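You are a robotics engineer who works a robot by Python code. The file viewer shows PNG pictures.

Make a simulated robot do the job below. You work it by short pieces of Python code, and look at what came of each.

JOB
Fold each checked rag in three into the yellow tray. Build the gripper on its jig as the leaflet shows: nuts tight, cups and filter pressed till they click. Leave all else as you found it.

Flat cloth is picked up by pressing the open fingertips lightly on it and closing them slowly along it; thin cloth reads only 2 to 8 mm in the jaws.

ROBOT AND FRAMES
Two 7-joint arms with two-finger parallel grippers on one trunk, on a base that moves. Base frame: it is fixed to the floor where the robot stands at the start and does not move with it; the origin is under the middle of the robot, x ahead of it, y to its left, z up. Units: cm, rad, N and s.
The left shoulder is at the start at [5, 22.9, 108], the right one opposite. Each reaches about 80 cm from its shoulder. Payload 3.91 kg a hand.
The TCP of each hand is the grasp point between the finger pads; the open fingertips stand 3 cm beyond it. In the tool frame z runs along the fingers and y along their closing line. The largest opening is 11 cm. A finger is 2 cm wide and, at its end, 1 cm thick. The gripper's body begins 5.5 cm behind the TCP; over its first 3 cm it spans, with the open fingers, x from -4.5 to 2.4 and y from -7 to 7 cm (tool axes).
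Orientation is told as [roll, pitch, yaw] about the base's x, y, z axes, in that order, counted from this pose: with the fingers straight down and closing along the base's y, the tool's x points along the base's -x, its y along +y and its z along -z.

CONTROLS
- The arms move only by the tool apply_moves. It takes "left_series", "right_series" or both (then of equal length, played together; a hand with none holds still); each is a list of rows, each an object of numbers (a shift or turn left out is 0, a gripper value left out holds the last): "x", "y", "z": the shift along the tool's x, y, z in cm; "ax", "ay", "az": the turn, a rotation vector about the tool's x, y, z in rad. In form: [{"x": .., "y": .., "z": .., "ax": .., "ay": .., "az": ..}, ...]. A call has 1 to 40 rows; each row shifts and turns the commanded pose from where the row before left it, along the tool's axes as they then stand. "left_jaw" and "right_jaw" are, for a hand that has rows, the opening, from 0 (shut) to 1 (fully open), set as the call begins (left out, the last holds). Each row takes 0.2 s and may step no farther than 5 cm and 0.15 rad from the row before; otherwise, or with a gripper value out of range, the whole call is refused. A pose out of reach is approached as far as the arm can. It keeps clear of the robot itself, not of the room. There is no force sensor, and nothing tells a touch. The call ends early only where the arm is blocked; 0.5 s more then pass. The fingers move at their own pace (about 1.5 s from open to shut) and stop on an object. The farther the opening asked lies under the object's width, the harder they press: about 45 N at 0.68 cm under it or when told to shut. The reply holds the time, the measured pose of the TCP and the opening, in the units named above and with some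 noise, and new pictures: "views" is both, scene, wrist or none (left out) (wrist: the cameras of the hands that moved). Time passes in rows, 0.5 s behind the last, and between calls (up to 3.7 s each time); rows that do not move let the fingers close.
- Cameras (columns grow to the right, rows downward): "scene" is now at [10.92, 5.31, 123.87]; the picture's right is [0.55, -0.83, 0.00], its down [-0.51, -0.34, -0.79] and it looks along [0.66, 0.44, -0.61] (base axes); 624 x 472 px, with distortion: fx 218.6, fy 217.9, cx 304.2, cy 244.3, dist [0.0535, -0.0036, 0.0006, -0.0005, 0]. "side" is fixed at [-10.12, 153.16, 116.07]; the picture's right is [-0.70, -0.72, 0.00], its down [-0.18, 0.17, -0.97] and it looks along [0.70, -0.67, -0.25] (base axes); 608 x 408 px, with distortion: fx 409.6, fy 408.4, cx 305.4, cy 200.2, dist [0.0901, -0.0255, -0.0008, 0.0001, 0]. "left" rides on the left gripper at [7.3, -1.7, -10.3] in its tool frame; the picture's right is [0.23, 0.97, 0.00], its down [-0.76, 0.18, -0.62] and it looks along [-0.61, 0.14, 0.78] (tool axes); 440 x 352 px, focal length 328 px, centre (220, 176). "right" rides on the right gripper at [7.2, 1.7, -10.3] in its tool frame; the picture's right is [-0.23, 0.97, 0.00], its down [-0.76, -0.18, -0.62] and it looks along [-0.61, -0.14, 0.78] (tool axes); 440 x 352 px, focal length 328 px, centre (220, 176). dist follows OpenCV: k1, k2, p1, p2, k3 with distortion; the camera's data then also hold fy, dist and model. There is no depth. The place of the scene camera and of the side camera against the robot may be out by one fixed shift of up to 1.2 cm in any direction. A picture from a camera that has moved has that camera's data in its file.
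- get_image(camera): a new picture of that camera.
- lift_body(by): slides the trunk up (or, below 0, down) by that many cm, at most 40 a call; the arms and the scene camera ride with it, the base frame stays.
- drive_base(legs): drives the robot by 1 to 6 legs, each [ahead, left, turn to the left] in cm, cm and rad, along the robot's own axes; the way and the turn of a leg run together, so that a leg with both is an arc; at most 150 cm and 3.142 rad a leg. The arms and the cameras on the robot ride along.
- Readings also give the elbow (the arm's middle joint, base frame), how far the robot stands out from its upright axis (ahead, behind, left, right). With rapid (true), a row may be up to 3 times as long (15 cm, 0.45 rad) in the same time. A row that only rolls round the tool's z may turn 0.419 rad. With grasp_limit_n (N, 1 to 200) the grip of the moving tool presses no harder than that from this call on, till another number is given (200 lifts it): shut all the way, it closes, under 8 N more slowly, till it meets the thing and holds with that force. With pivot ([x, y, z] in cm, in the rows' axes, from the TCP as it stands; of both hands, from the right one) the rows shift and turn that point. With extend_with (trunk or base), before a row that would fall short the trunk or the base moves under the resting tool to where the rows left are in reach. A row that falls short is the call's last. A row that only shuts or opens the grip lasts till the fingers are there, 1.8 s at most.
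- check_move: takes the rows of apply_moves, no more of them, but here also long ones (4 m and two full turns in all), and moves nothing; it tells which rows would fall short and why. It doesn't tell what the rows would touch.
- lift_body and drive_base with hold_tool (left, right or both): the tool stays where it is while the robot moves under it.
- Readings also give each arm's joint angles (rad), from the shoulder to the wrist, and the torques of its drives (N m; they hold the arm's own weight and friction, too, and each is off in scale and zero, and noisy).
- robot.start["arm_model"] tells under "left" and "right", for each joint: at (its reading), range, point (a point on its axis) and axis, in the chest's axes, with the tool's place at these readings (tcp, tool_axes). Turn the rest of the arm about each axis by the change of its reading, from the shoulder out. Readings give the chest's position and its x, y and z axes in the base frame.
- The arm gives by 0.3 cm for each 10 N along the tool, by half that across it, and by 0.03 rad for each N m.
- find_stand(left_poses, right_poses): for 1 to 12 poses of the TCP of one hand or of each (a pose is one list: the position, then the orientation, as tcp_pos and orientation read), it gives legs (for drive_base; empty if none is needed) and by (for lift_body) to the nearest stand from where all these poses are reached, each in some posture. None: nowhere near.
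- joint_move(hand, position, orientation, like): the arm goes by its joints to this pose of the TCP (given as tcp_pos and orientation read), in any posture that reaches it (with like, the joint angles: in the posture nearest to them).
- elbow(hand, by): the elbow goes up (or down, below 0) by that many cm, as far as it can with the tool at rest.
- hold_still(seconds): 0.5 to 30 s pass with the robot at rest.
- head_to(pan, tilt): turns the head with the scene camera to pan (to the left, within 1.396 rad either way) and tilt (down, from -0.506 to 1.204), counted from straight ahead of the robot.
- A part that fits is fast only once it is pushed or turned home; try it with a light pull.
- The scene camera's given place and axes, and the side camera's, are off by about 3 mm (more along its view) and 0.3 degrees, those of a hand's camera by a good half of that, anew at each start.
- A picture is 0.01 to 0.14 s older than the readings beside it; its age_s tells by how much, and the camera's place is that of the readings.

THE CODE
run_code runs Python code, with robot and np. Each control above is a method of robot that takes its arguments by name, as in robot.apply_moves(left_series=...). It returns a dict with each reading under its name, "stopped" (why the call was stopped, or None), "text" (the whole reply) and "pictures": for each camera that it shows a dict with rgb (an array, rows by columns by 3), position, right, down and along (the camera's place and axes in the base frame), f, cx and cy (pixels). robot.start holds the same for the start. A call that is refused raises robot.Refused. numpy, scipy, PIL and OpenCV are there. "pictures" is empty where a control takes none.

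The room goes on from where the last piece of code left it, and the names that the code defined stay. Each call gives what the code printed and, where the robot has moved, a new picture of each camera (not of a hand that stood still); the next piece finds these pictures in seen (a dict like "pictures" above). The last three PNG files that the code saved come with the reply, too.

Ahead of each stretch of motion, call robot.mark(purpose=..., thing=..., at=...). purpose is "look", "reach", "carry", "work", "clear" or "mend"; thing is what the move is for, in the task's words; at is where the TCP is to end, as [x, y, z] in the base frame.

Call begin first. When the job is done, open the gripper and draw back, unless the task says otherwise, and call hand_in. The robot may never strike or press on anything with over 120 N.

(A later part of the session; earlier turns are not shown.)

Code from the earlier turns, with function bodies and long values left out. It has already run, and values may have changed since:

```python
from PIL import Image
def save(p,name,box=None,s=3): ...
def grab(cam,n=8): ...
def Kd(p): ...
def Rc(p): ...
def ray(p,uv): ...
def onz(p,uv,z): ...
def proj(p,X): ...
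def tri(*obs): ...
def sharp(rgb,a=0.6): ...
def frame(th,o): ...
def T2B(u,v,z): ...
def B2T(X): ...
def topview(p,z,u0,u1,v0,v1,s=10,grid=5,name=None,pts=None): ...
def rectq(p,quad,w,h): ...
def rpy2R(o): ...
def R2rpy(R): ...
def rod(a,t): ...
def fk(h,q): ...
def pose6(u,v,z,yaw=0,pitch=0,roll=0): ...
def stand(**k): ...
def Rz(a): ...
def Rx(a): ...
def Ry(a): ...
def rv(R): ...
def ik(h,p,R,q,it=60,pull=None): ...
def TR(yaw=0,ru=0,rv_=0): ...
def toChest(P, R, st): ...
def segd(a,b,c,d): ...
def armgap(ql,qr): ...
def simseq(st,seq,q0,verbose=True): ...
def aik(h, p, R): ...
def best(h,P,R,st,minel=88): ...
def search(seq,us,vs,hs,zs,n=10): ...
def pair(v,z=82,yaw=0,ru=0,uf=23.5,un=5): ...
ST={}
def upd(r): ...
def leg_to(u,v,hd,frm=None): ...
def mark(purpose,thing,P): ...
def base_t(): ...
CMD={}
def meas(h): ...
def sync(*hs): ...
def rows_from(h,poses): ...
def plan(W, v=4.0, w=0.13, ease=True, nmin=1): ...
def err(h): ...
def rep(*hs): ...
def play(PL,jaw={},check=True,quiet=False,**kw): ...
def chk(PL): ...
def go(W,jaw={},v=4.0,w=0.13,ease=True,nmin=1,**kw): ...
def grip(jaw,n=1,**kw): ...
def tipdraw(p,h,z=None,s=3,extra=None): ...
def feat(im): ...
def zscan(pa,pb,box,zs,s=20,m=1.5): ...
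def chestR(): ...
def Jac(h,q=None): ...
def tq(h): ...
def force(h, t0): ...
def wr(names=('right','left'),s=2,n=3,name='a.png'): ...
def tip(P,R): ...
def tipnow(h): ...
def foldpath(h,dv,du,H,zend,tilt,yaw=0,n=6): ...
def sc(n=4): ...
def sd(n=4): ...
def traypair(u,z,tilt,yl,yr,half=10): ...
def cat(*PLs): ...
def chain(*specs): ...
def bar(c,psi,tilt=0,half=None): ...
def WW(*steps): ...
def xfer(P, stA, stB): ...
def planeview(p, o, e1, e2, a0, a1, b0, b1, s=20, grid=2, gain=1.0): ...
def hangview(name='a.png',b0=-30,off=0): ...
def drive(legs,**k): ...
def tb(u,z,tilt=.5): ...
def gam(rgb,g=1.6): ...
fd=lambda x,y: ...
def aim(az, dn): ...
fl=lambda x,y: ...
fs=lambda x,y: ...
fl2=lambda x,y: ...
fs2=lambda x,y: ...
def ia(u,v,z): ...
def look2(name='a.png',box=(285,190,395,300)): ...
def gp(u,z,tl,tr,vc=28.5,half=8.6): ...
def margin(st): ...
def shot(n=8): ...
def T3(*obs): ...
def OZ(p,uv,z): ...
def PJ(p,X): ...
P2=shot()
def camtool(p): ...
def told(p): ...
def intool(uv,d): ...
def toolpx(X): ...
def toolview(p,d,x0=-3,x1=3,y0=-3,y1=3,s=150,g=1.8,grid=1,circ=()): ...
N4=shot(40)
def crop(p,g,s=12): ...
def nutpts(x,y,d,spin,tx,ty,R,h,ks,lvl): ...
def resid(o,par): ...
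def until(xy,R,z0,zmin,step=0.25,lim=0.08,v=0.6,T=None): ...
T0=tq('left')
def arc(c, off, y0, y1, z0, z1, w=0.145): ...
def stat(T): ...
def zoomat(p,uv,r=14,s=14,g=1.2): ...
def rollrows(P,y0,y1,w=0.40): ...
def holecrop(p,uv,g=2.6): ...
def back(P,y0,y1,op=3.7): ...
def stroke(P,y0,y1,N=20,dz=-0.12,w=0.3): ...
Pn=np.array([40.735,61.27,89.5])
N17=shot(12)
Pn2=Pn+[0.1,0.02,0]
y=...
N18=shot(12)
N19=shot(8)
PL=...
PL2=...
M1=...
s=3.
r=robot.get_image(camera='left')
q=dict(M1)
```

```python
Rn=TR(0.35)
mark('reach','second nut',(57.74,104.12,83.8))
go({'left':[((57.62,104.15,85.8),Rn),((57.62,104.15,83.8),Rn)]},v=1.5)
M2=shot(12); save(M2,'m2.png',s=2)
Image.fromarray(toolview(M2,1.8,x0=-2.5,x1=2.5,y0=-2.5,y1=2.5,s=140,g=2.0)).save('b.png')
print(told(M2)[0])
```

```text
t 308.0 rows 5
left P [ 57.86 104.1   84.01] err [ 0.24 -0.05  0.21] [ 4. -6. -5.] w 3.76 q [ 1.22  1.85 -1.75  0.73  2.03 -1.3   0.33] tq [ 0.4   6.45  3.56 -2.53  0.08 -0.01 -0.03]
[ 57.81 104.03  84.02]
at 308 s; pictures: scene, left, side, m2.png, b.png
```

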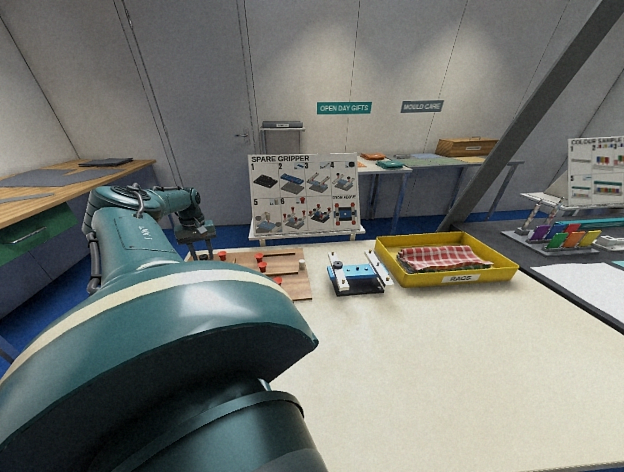

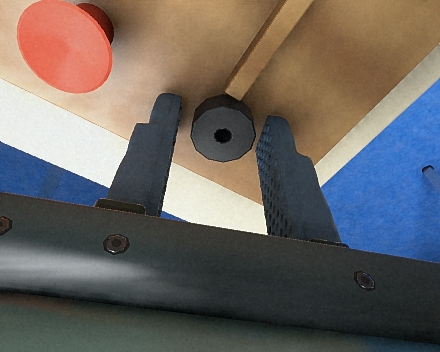

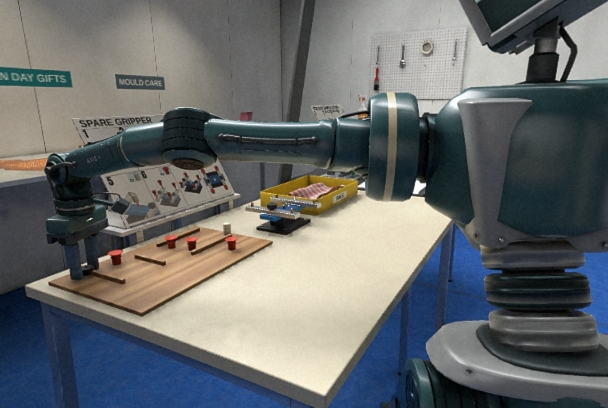

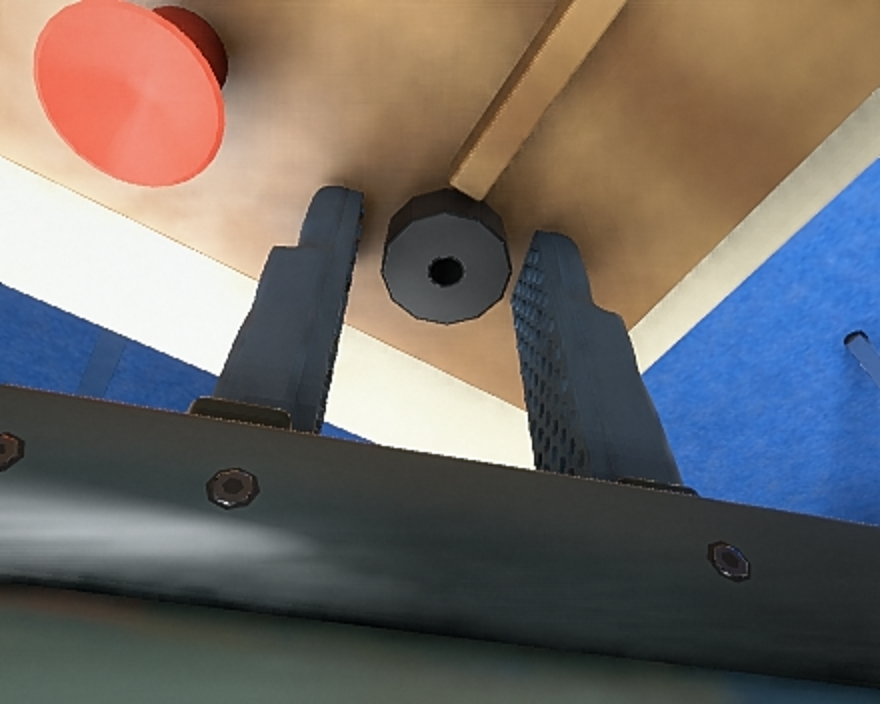

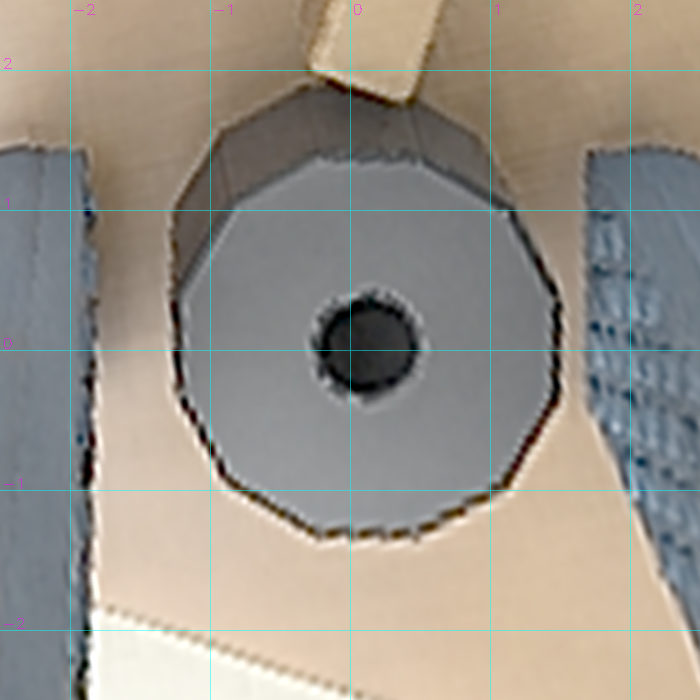

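```python
Pg=CMD['left'][0]+Rn@np.array([0.15,0.07,0])
play({'left':[(Pg,Rn)]*4},{'left':1.5},grasp_limit_n=35)
M3=shot(12)
Y0=1.64
mark('carry','second nut',(40.8,49.3,90.1))
PL=chain(({'left':[((Pg[0]+0.1,Pg[1],87.4),Rn),((55,99,91.5),TR(0.5)),((42.5,56,93.6),TR(Y0-0.1)),((40.85,49.3,92.5),TR(Y0))]},dict(v=4.2,w=0.14)))
r=chk(PL)
if 'every row' in r['text'] and ST['left_grip_width']>2.3:
    play(PL); M4=shot(24); save(gam(M4['rgb'],1.2),'m4.png',s=3)
    Image.fromarray(np.hstack([toolview(x,1.8,x0=-2,x1=2.5,y0=-2,y1=2,s=140,g=2.2) for x in (M3,M4)])).save('b.png')
```

```text
t 309.1 rows 4
left P [ 57.72 104.13  84.01] err [ 0.26 -0.03  0.21] [ 3. -8. -5.] w 2.61 q [ 1.22  1.86 -1.75  0.75  2.02 -1.3   0.33] tq [-0.2   6.92  3.43 -2.46  0.04  0.03  0.06]
17 rows: every row is in reach
t 312.9 rows 17
left P [40.89 49.29 92.63] err [ 0.04 -0.01  0.13] [-2. -2. -5.] w 2.61 q [ 1.23  0.97 -0.89  1.29  1.26 -1.89  3.  ] tq [13.12  3.95  5.22  2.06  0.06  0.07 -0.01]
at 313 s; pictures: scene, left, side, m4.png, b.png
```

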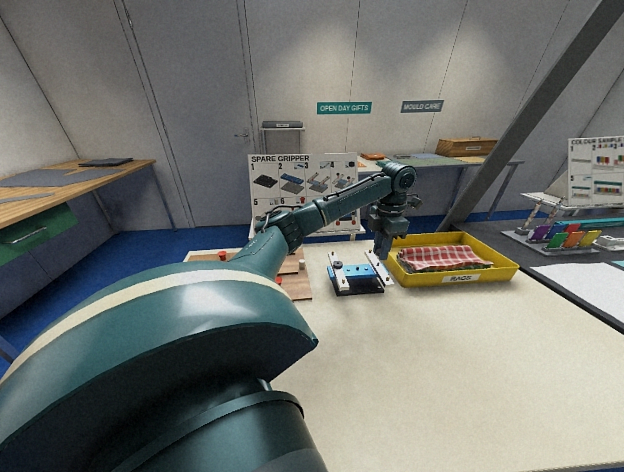

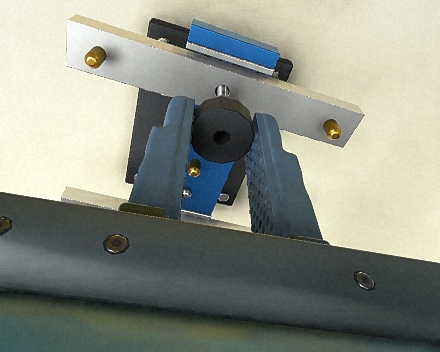

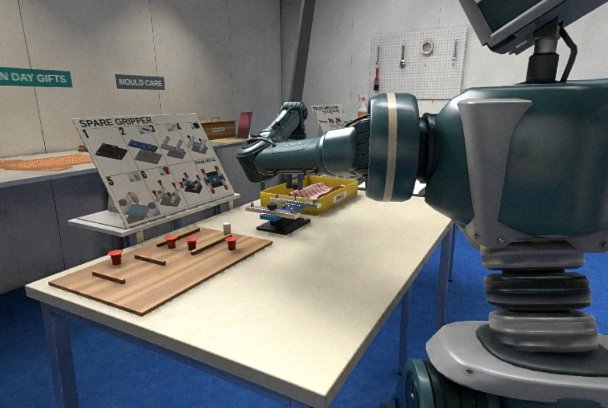

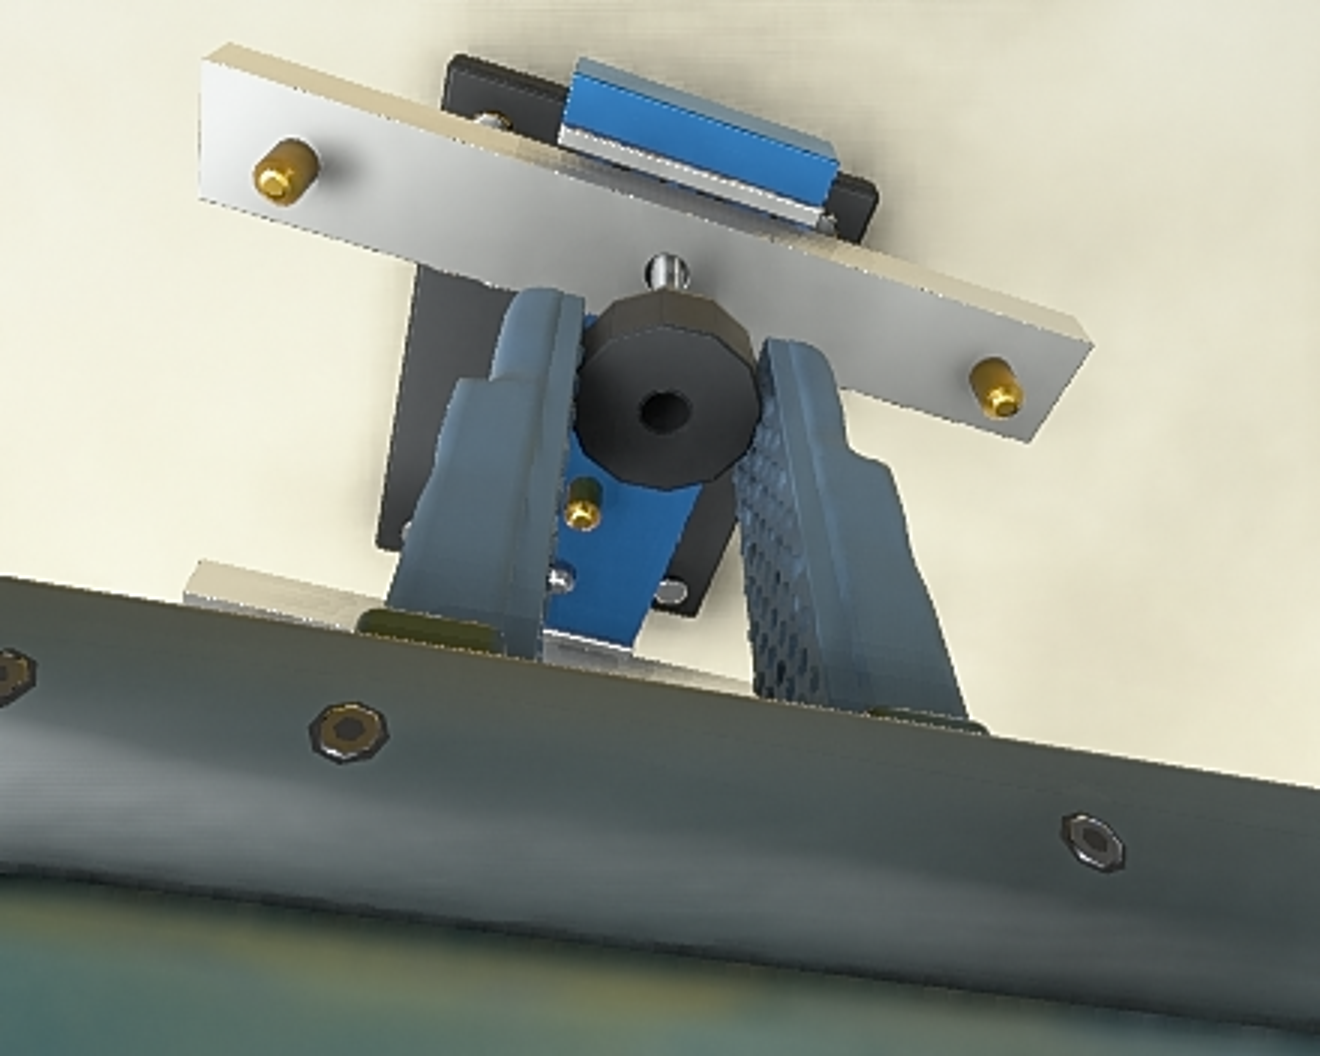

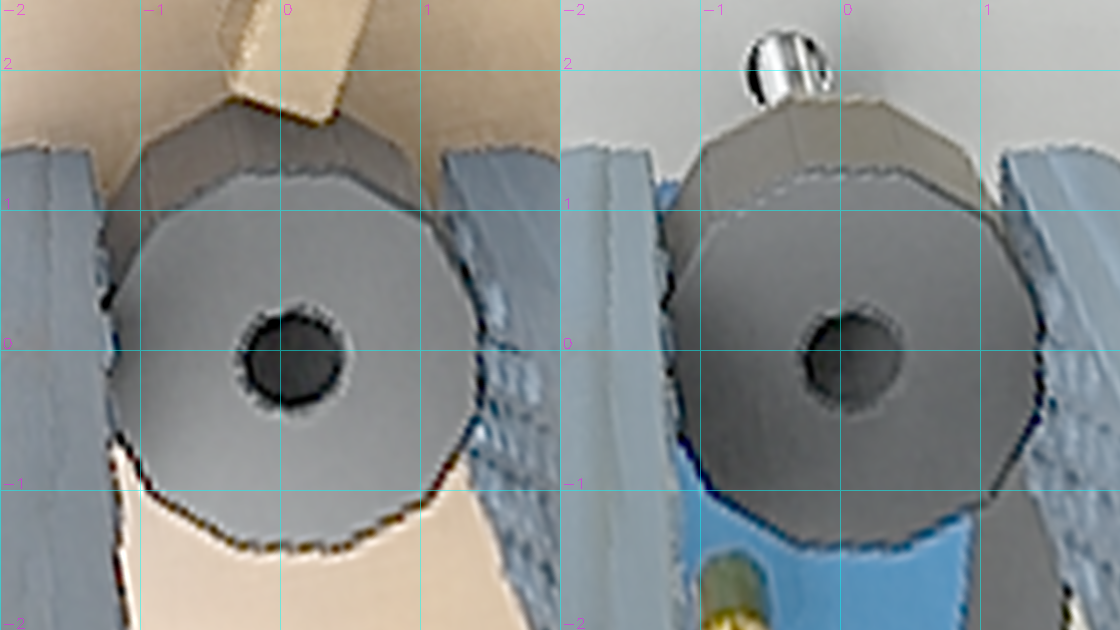

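```python
s=3.
print({k:B2T(v) for k,v in ST.items() if 'elbow' in k}, ST['chest position'])
for z in (85.9,86.1,86.3,86.5):
    c=[OZ(M4,np.array(a)/s,z) for a in [(202,58),(199,199),(1030,442),(1094,346)]]
    print(z,np.round(np.linalg.norm(c[0]-c[3]),2),np.round(np.linalg.norm(c[1]-c[2]),2),np.mean(c,0),OZ(M4,np.array((667,272))/s,z))
print('ref N4',[np.linalg.norm(OZ(N4,np.array(a)/s,86.1)-OZ(N4,np.array(b)/s,86.1)) for a,b in [((191,85),(1116,316)),((196,226),(1056,421))]])
P,R=told(M4); print(P,R[:,2],P+R@np.array([-0.07,0.09,3.2]))
Image.fromarray(zoomat(M4,(667/3,272/3),r=14,s=20)).save('a.png')
```

```text
{'left_elbow': array([ 33.1 ,  77.06, 102.88]), 'right_elbow': array([-43.9 ,  36.17, 115.8 ])} [10.89, 85.13, 107.95]
85.9 16.54 16.51 [40.63 49.33 85.9 ] [40.67 49.28 85.9 ]
86.1 16.35 16.32 [40.66 49.24 86.1 ] [40.7  49.19 86.1 ]
86.3 16.15 16.13 [40.69 49.16 86.3 ] [40.73 49.11 86.3 ]
86.5 15.96 15.93 [40.72 49.07 86.5 ] [40.75 49.02 86.5 ]
ref N4 [np.float64(16.280556701364095), np.float64(16.323311971018743)]
[40.81 49.2  92.62] [ 0. -0. -1.] [40.72 49.26 89.42]
at 313 s; pictures: a.png
```

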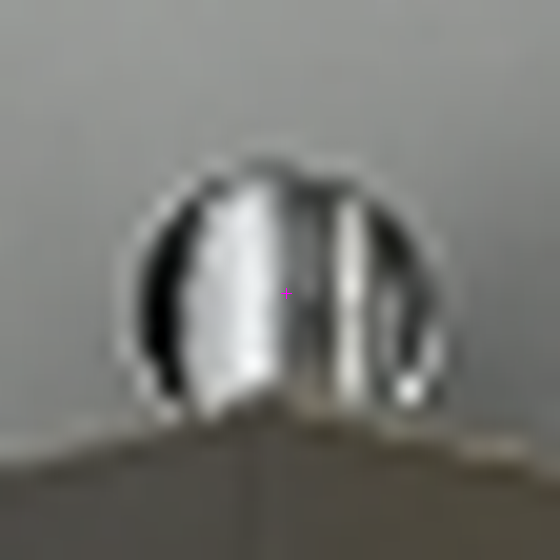

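```python
T0=tq('left'); RN0=TR(Y0)
CB=(40.82,49.22)
mark('carry','second nut',(40.85,49.22,89.9))
go({'left':[((*CB,91.2),RN0),((*CB,90.05),RN0)]},v=0.8,quiet=True); stat(T0)
e0=err('left')[0][2]
if e0<0.25: until(CB,RN0,89.7,89.3,step=0.2,lim=0.3,T=T0)
M5=shot(16); save(gam(M5['rgb'],1.3),'m5.png',s=3)
```

```text
meas [40.87 49.27 90.48] err [0.05 0.05 0.43] [-5. -3. -5.] F [-0.3   0.24  5.43] w 2.61 q7 2.997 t7 -0.04
at 314 s; pictures: scene, left, side, m5.png
```

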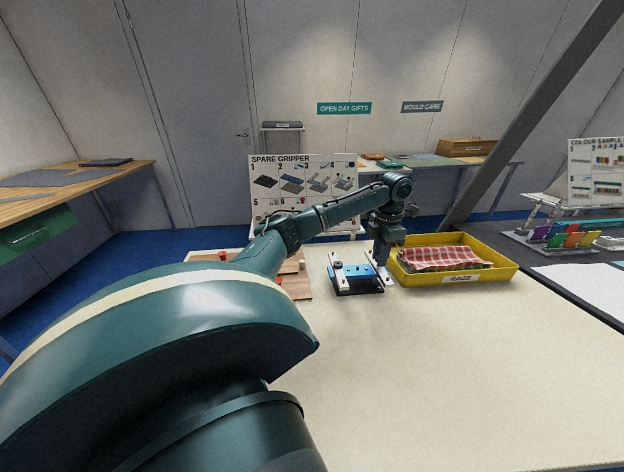

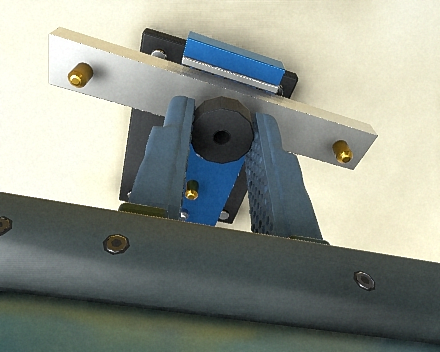

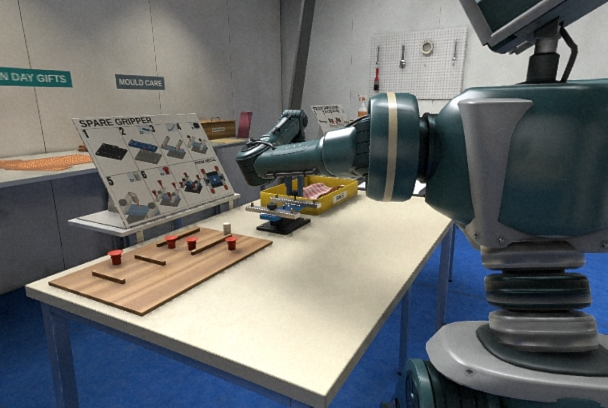

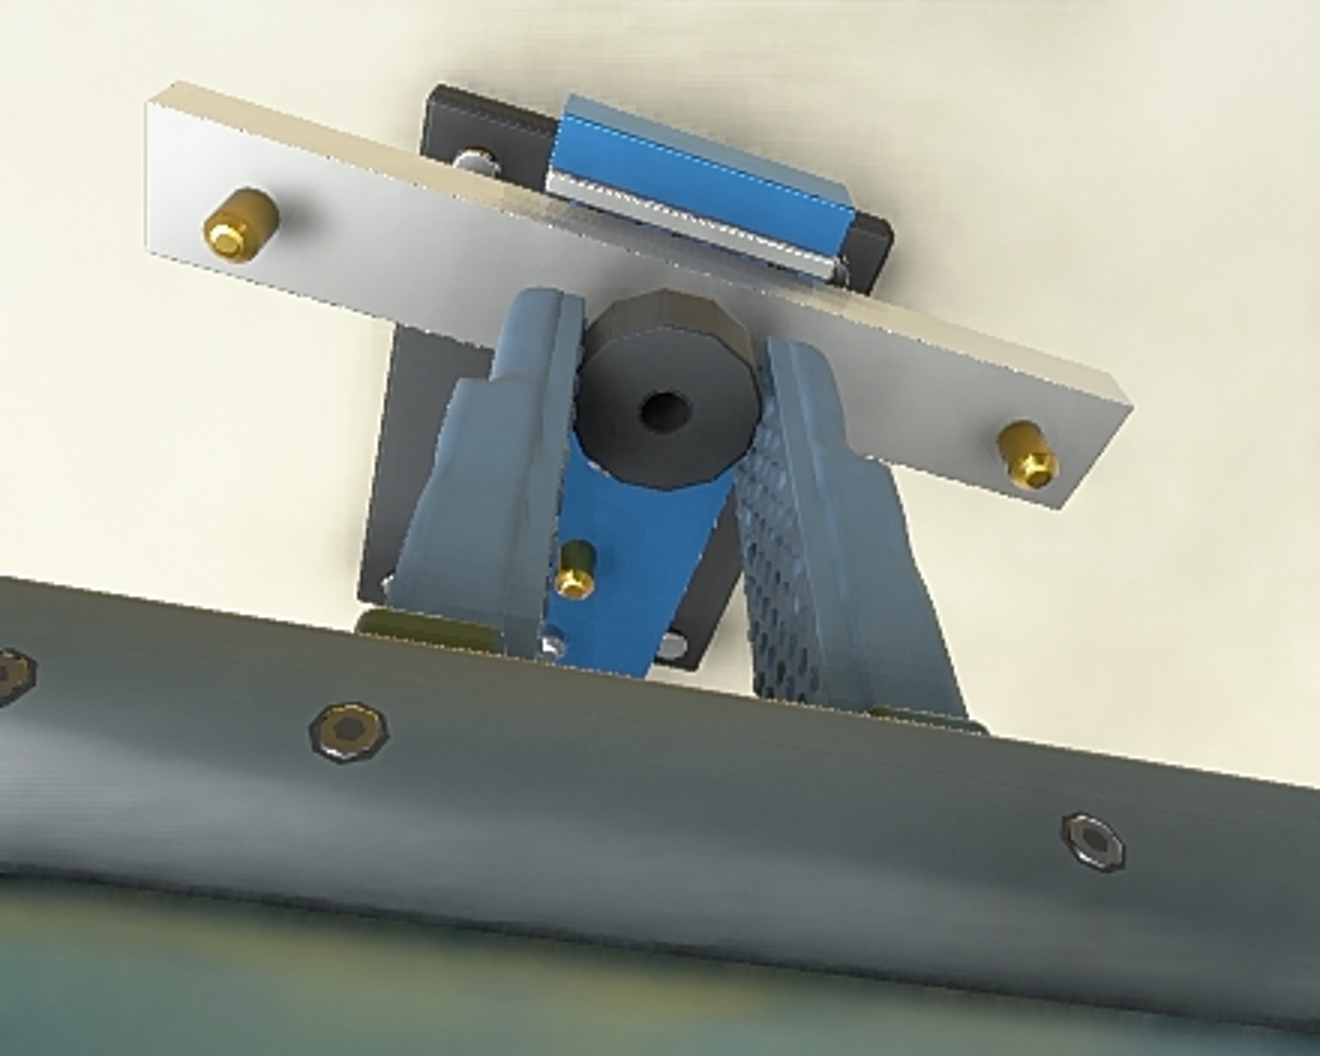

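```python
s=3.
for nm,p,pc,bc,nip in (('M4',M4,[(576,73),(838,161)],[(202,58),(199,199),(1030,442),(1094,346)],(582,519)),('M5',M5,[(565,110),(853,208)],[(146,102),(146,247),(1060,510),(1134,406)],(574,588))):
    for z in (84.85,85.0):
        c=[OZ(p,np.array(a)/s,z) for a in pc]; print(nm,z,c,np.mean(c,0),np.linalg.norm(c[0]-c[1]))
    c=[OZ(p,np.array(a)/s,86.1) for a in bc]; print('  bar',np.mean(c,0),np.linalg.norm(c[0]-c[3]),np.linalg.norm(c[1]-c[2]),'nip',OZ(p,np.array(nip)/s,86.0))
    P,R=told(p); print('  nut',P+R@np.array([-0.07,0.09,3.3]),R[:,2].round(3))
Image.fromarray(np.hstack([toolview(x,1.8,x0=-2,x1=2.5,y0=-2,y1=2,s=140,g=2.2) for x in (M4,M5)])).save('b.png')
Dx=sd(24); Sx=sc(24)
a=PJ(Dx,(40.8,49.2,87)); b=PJ(Sx,(40.8,49.2,87)); print(a,b)
save(gam(sharp(Dx['rgb']),1.4),'a.png',box=(int(a[0])-30,int(a[1])-22,int(a[0])+30,int(a[1])+22),s=16)
save(gam(sharp(Sx['rgb']),1.4),'c.png',box=(int(b[0])-30,int(b[1])-22,int(b[0])+30,int(b[1])+22),s=16)
```

```text
M4 84.85 [array([43.09, 46.71, 84.85]), array([38.19, 46.78, 84.85])] [40.64 46.75 84.85] 4.900516185826461
M4 85.0 [array([43.09, 46.68, 85.  ]), array([38.23, 46.74, 85.  ])] [40.66 46.71 85.  ] 4.859904173236729
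  bar [40.66 49.24 86.1 ] 16.345730368369455 16.320659678403615 nip [40.78 55.23 86.  ]
  nut [40.72 49.26 89.32] [ 0. -0. -1.]
M5 84.85 [array([43.11, 46.69, 84.85]), array([38.22, 46.81, 84.85])] [40.67 46.75 84.85] 4.891837729555701
M5 85.0 [array([43.11, 46.64, 85.  ]), array([38.26, 46.76, 85.  ])] [40.69 46.7  85.  ] 4.845890599973161
  bar [40.69 49.25 86.1 ] 16.306804152494383 16.324976506423816 nip [40.79 55.25 86.  ]
  nut [40.72 49.22 87.16] [ 0.   -0.01 -1.  ]
[292.54 196.54] [374.15 262.85]
at 314 s; pictures: b.png, a.png, c.png
```

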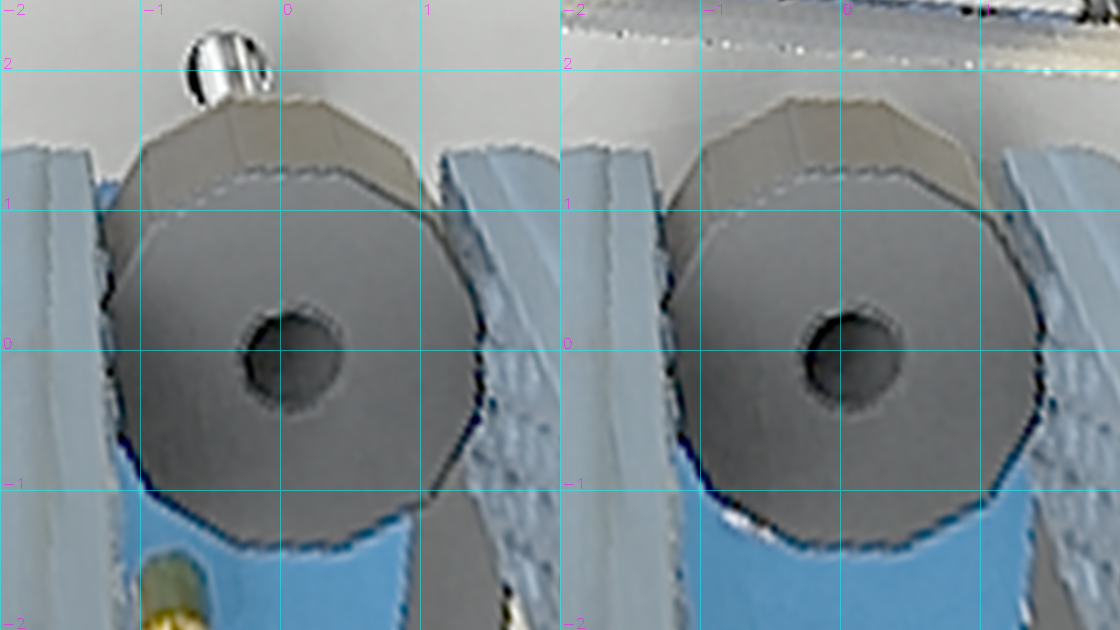

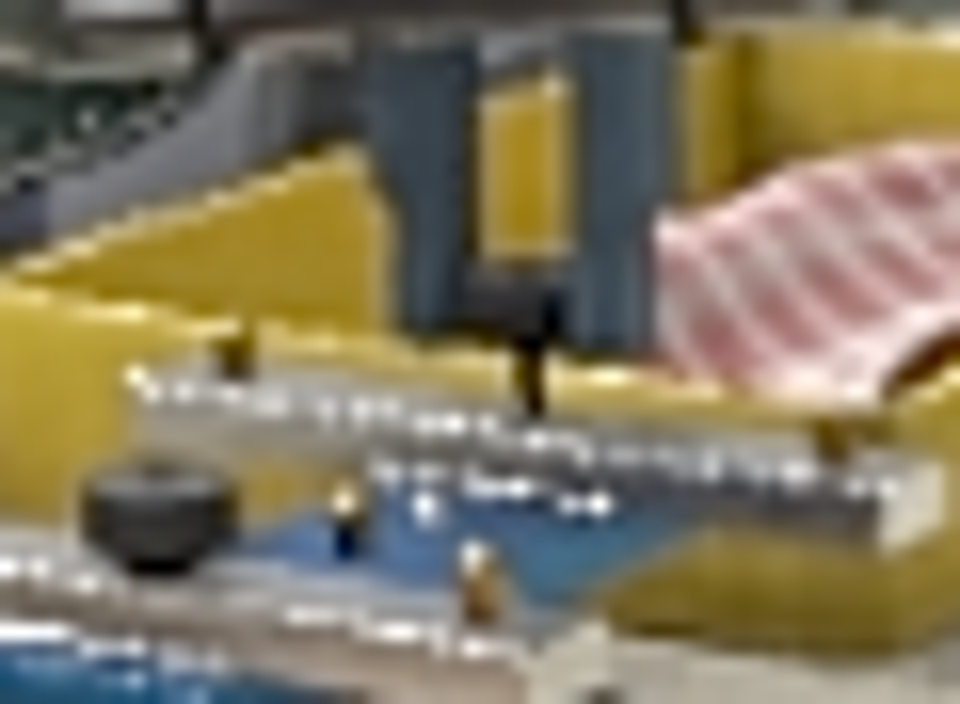

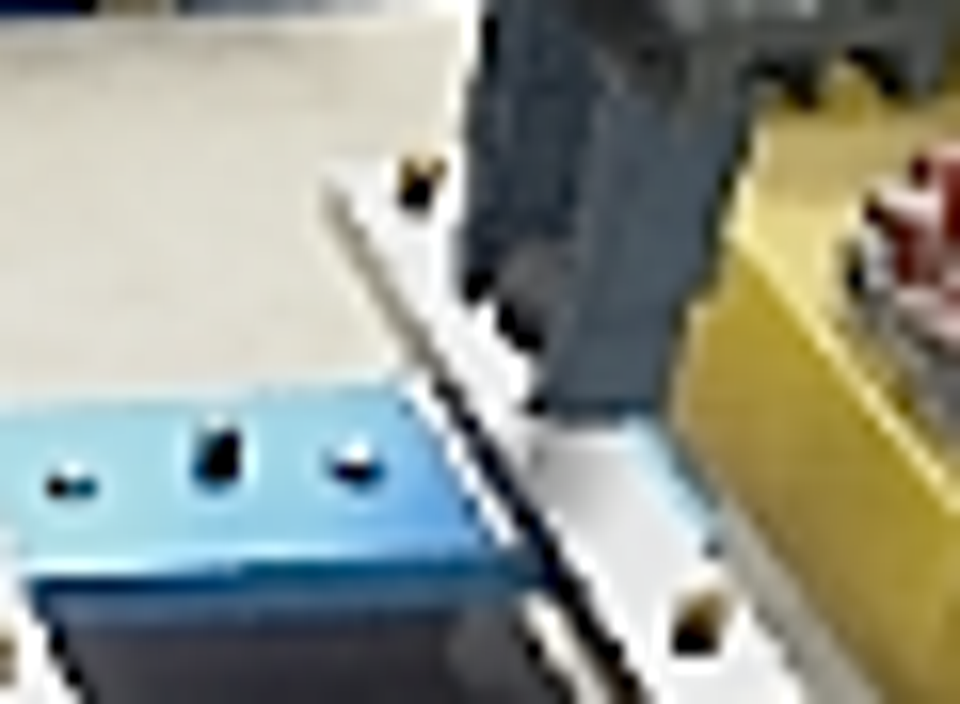

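```python
mark('work','second nut',(40.85,49.27,89.5))
play(arc((40.82,49.24),(0,0),Y0,0.1,90.05,89.95),quiet=True); stat(T0)
M6=shot(16); save(gam(M6['rgb'],1.3),'m6.png',s=3)
```

```text
meas [40.77 49.23 90.45] err [-0.05 -0.01  0.5 ] [-4. -7. -3.] F [-2.09  0.65  6.86] w 2.61 q7 1.475 t7 -0.05
at 317 s; pictures: scene, left, side, m6.png
```

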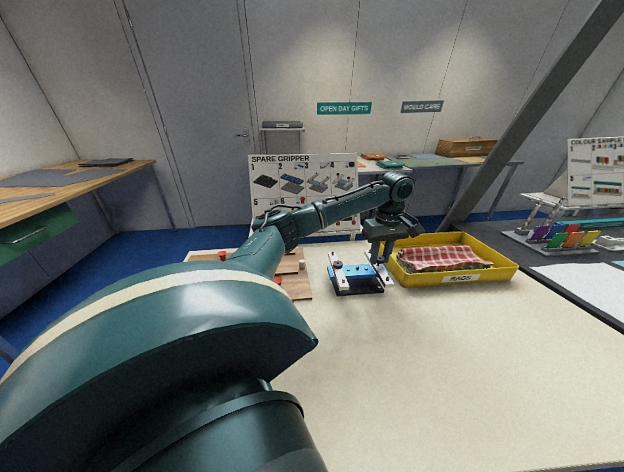

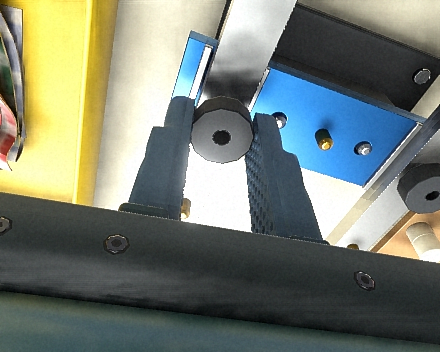

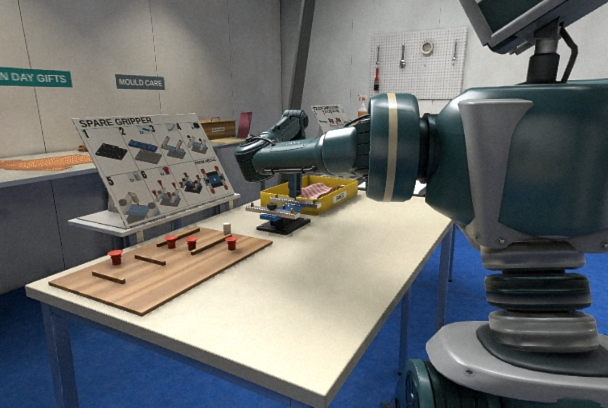

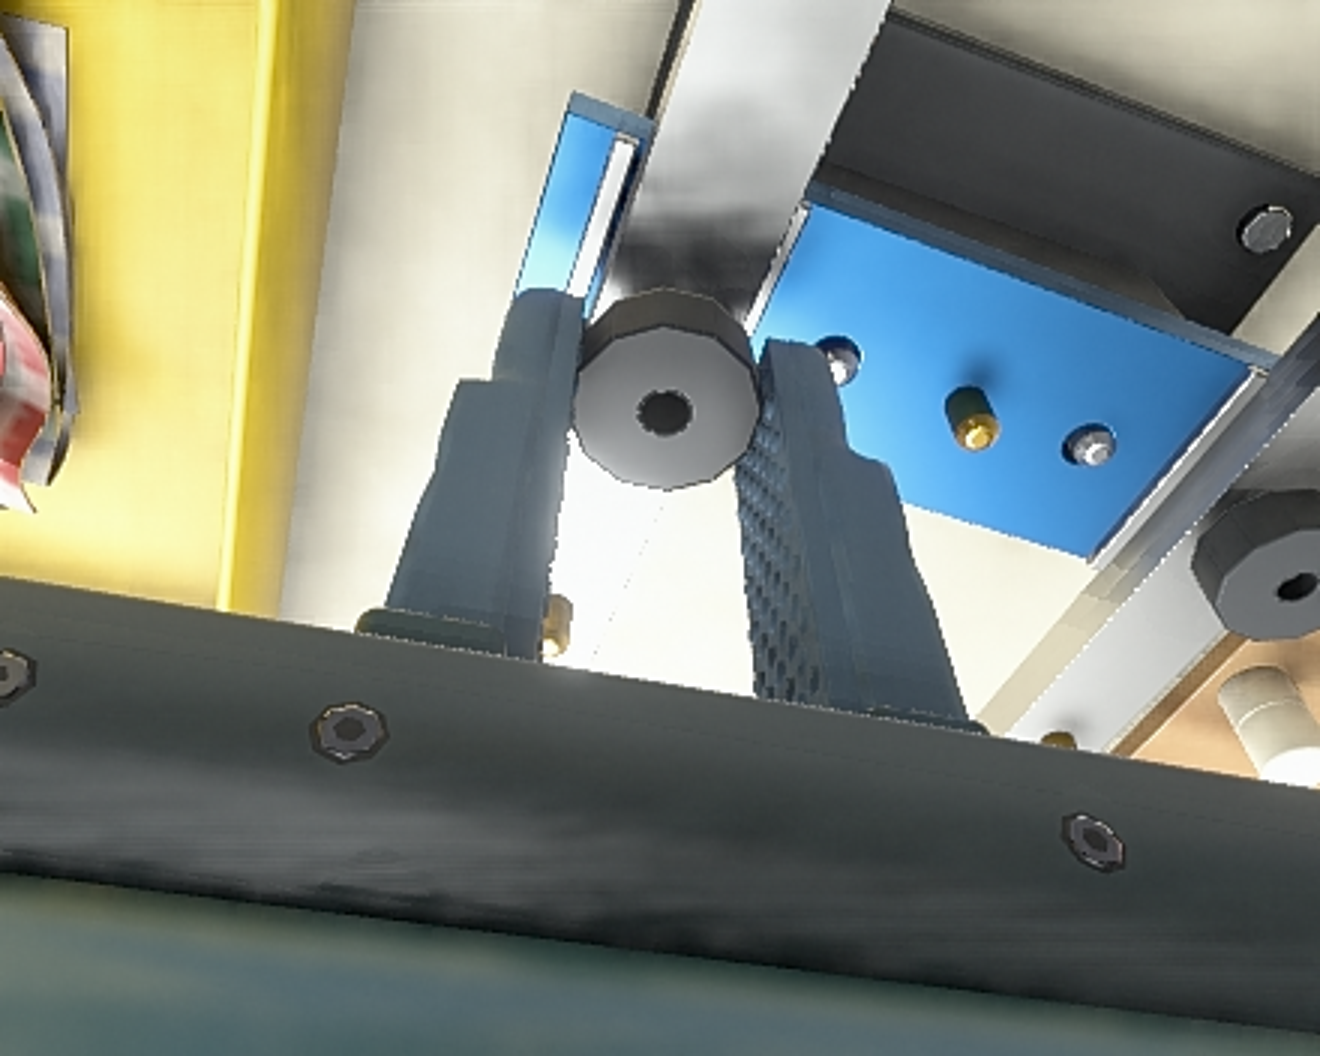

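```python
s=3.
print('corner',OZ(M6,np.array((568,110))/s,84.85),'edge',OZ(M6,np.array((515,290))/s,84.85),'front edge',OZ(M6,np.array((812,203))/s,84.85),OZ(M6,np.array((1245,366))/s,84.85),'far edge',OZ(M6,np.array((905,504))/s,84.85),OZ(M6,np.array((1088,557))/s,84.85))
print('hA',OZ(M6,np.array((1087,444))/s,84.85),'nip',OZ(M6,np.array((979,437))/s,86.0))
print('bar edges',[OZ(M6,np.array(a)/s,86.1).round(2).tolist() for a in [(697,10),(622,250),(885,5),(806,190),(595,655)]])
P,R=told(M6); print(P,R[:,2].round(3))
for d in (1.7,1.8,1.9): print(P+R@(intool(np.array((665,412))/s,d)+[0,0,1.5]))
Image.fromarray(topview(M6,84.85,36,46,44,62,s=60,grid=1)).save('a.png')
```

```text
corner [38.34 46.81 84.85] edge [41.53 46.73 84.85] front edge [38.45 50.98 84.85] [38.66 59.68 84.85] far edge [43.52 55.32 84.85] [43.52 59.64 84.85]
hA [41.06 57.96 84.85] nip [41.02 55.24 86.  ]
bar edges [[36.17, 48.11, 86.1], [39.71, 48.16, 86.1], [35.3, 50.46, 86.1], [37.92, 50.48, 86.1], [48.53, 50.31, 86.1]]
[40.7  49.16 90.46] [ 0.01 -0.01 -1.  ]
[40.72 49.21 87.26]
[40.78 49.23 87.16]
[40.83 49.25 87.06]
at 317 s; pictures: a.png
```

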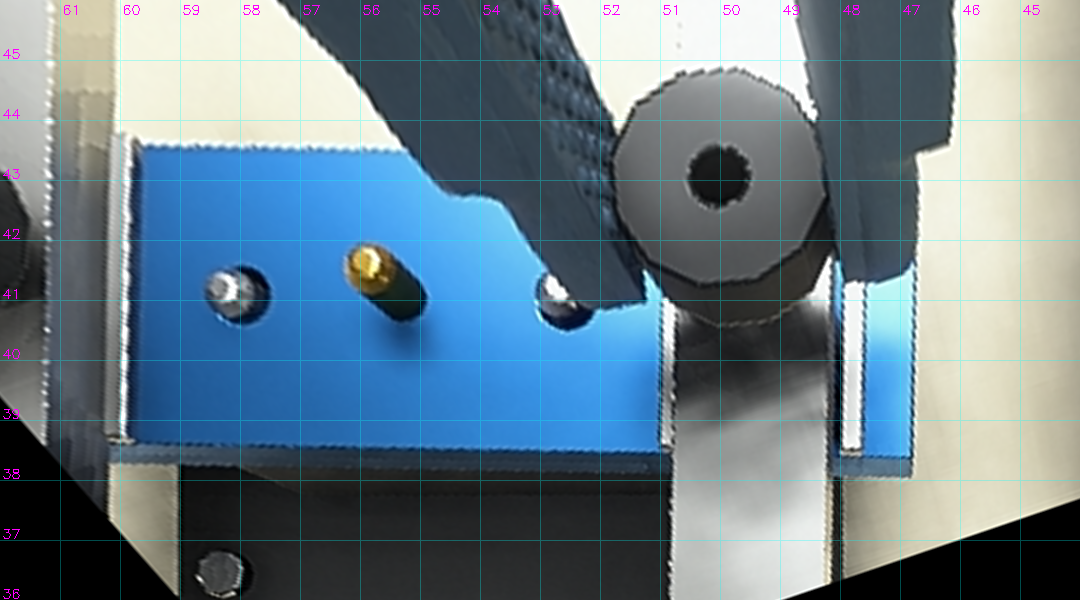

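```python
play(arc((40.87,49.27),(0,0),0.1,-2.1,89.97,89.95),quiet=True); stat(T0)
M7=shot(8)
z=meas('left')[0][2]
play(arc((40.87,49.27),(0,0),-2.1,-4.25,89.95,min(89.93,z-0.45)),quiet=True); stat(T0)
M8=shot(16); save(gam(M8['rgb'],1.3),'m8.png',s=3)
```

```text
meas [40.9  49.25 90.46] err [ 0.03 -0.02  0.51] [-6. -7.  2.] F [-0.19  1.53  7.28] w 2.61 q7 -0.714 t7 0.04
meas [40.84 49.23 90.47] err [-0.03 -0.04  0.54] [-2. -7. -5.] F [-1.83  1.38  7.4 ] w 2.61 q7 -2.866 t7 0.0
at 324 s; pictures: scene, left, side, m8.png
```

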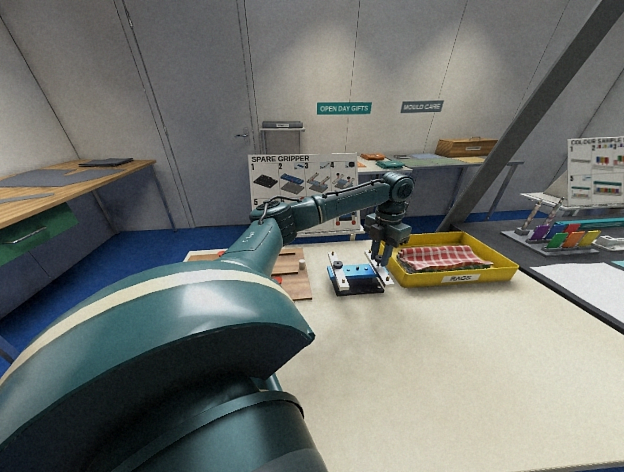

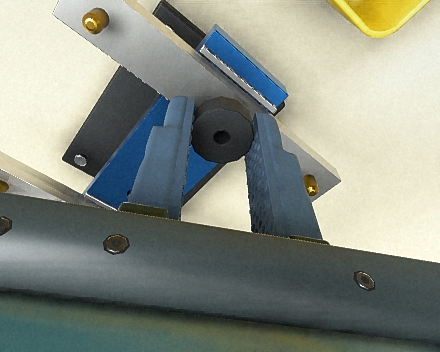

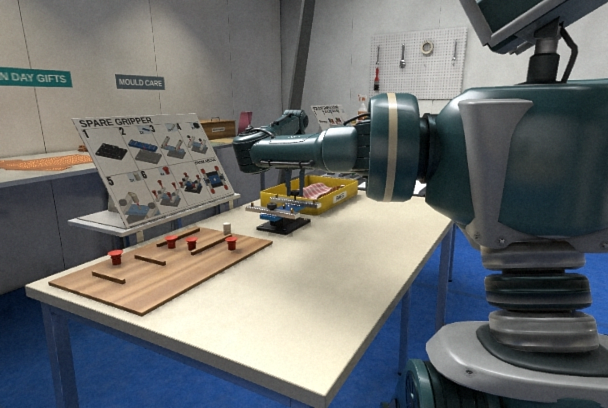

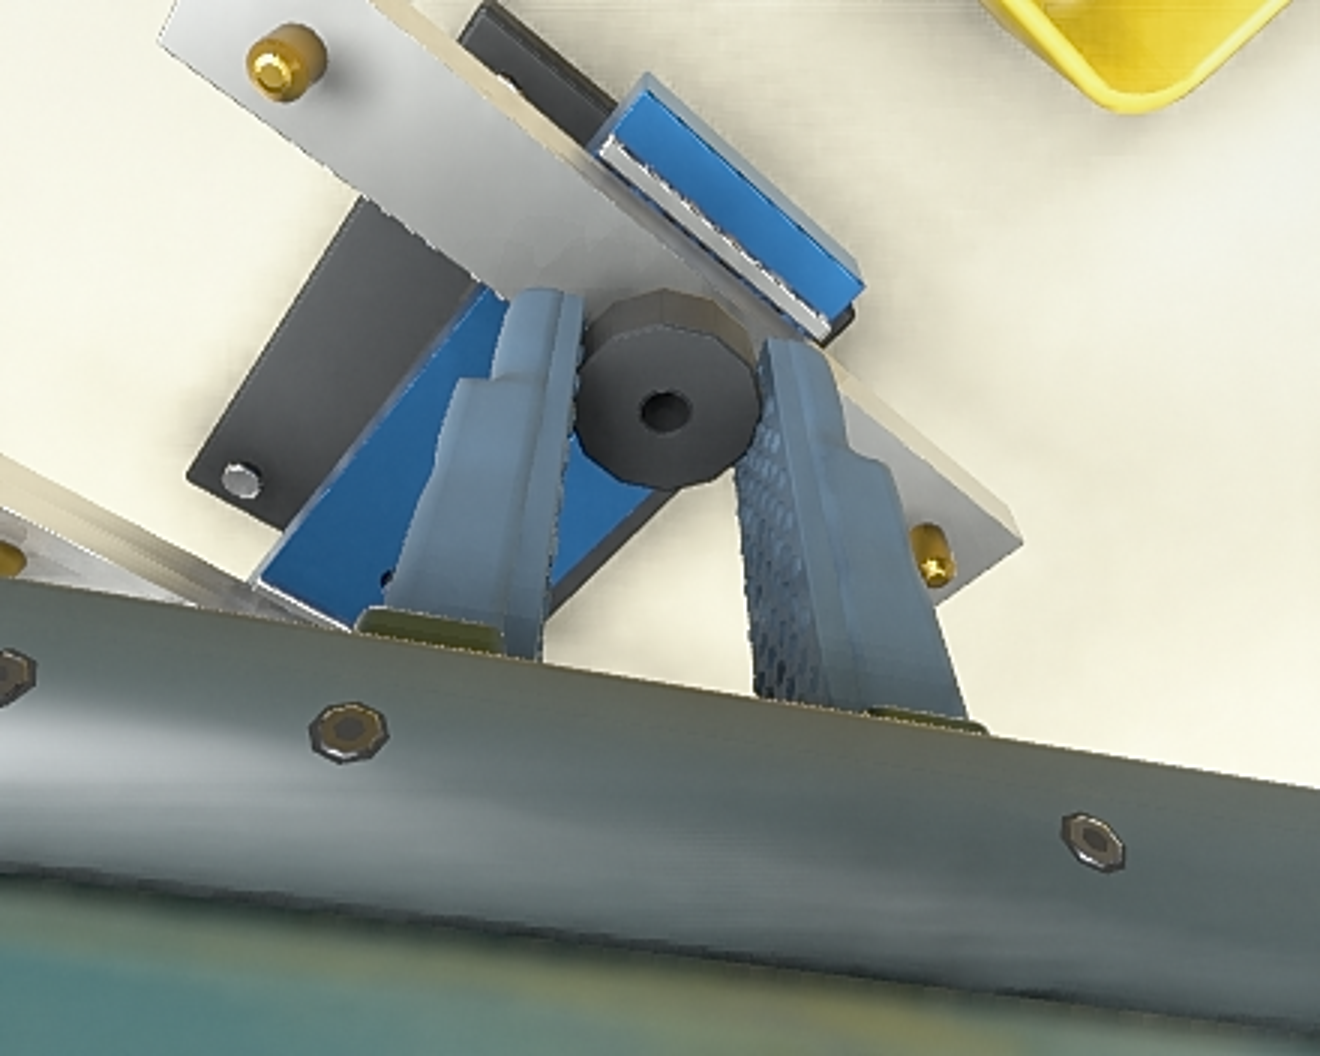

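```python
print([j['range'] for j in robot.start['arm_model']['left']['joints']] if 'joints' in robot.start['arm_model']['left'] else robot.start['arm_model']['left'])
print(ST['left_joint angles'],B2T(ST['left_elbow']),ST['chest position'])
save(gam(M7['rgb'],1.3),'m7.png',s=3)
s=3.
c=[OZ(M8,np.array(a)/s,84.85) for a in [(646,89),(865,286)]]; print(c,np.mean(c,0),np.linalg.norm(c[0]-c[1]))
print('edge',OZ(M8,np.array((262,573))/s,84.85),OZ(M8,np.array((487,287))/s,84.85))
P,R=told(M8); print(P,R[:,2].round(3))
for d in (1.7,1.8,1.9): print(P+R@(intool(np.array((665,412))/s,d)+[0,0,1.45]))
Image.fromarray(np.hstack([toolview(x,1.8,x0=-2,x1=2.5,y0=-2,y1=2,s=110,g=2.4) for x in (M4,M7,M8)])).save('b.png')
Dx=sd(30)
a=PJ(Dx,(40.8,49.2,87)); save(gam(sharp(Dx['rgb']),1.6),'a.png',box=(int(a[0])-30,int(a[1])-22,int(a[0])+30,int(a[1])+22),s=16)
```

```text
{'at': [1.113, 2.3089, -1.07652, 1.94534, 1.90573, -1.58982, -0.27925], 'range': [[-1.15192, 2.96706], [-0.40143, 2.56563], [-2.56563, 2.56563], [0.03491, 2.51327], [-2.86234, 2.86234], [-2.00713, 2.00713], [-3.00197, 3.00197]], 'point': [[5.0, 16.46, 0.0], [5.0, 22.9, 0.0], [-0.61, 29.78, 2.77], [-12.12, 47.02, 9.49], [-3.45, 51.52, 10.33], [16.12, 57.24, 10.73], [16.13, 57.24, 5.23]], 'axis': [[0.0, -1.0, 0.0], [0.442, 0.0, 0.897], [0.6036, -0.7398, -0.2974], [-0.0743, 0.3192, -0.9448], [-0.9596, -0.2806, -0.0193], [0.2806, -0.9598, 0.0016], [-0.0007, 0.0014, 1.0]], 'slides': [False, False, False, False, False, False, False], 'tcp': [16.14, 57.22, -8.27], 'tool_axes': [[-1.0, -0.0051, -0.0007], [-0.0051, 1.0, -0.0014], [0.0007, -0.0014, -1.0]]}
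[1.346, 1.03, -1.169, 1.293, 1.395, -1.735, -2.866] [ 33.51  78.07 104.8 ] [10.81, 85.11, 107.9]
[array([43.07, 46.7 , 84.85]), array([38.14, 46.8 , 84.85])] [40.61 46.75 84.85] 4.938874832632061
edge [43.31 59.56 84.85] [43.18 50.97 84.85]
[40.76 49.15 90.46] [ 0.01 -0.   -1.  ]
[40.72 49.11 87.31]
[40.68 49.15 87.21]
[40.64 49.2  87.11]
at 324 s; pictures: m7.png, b.png, a.png
```

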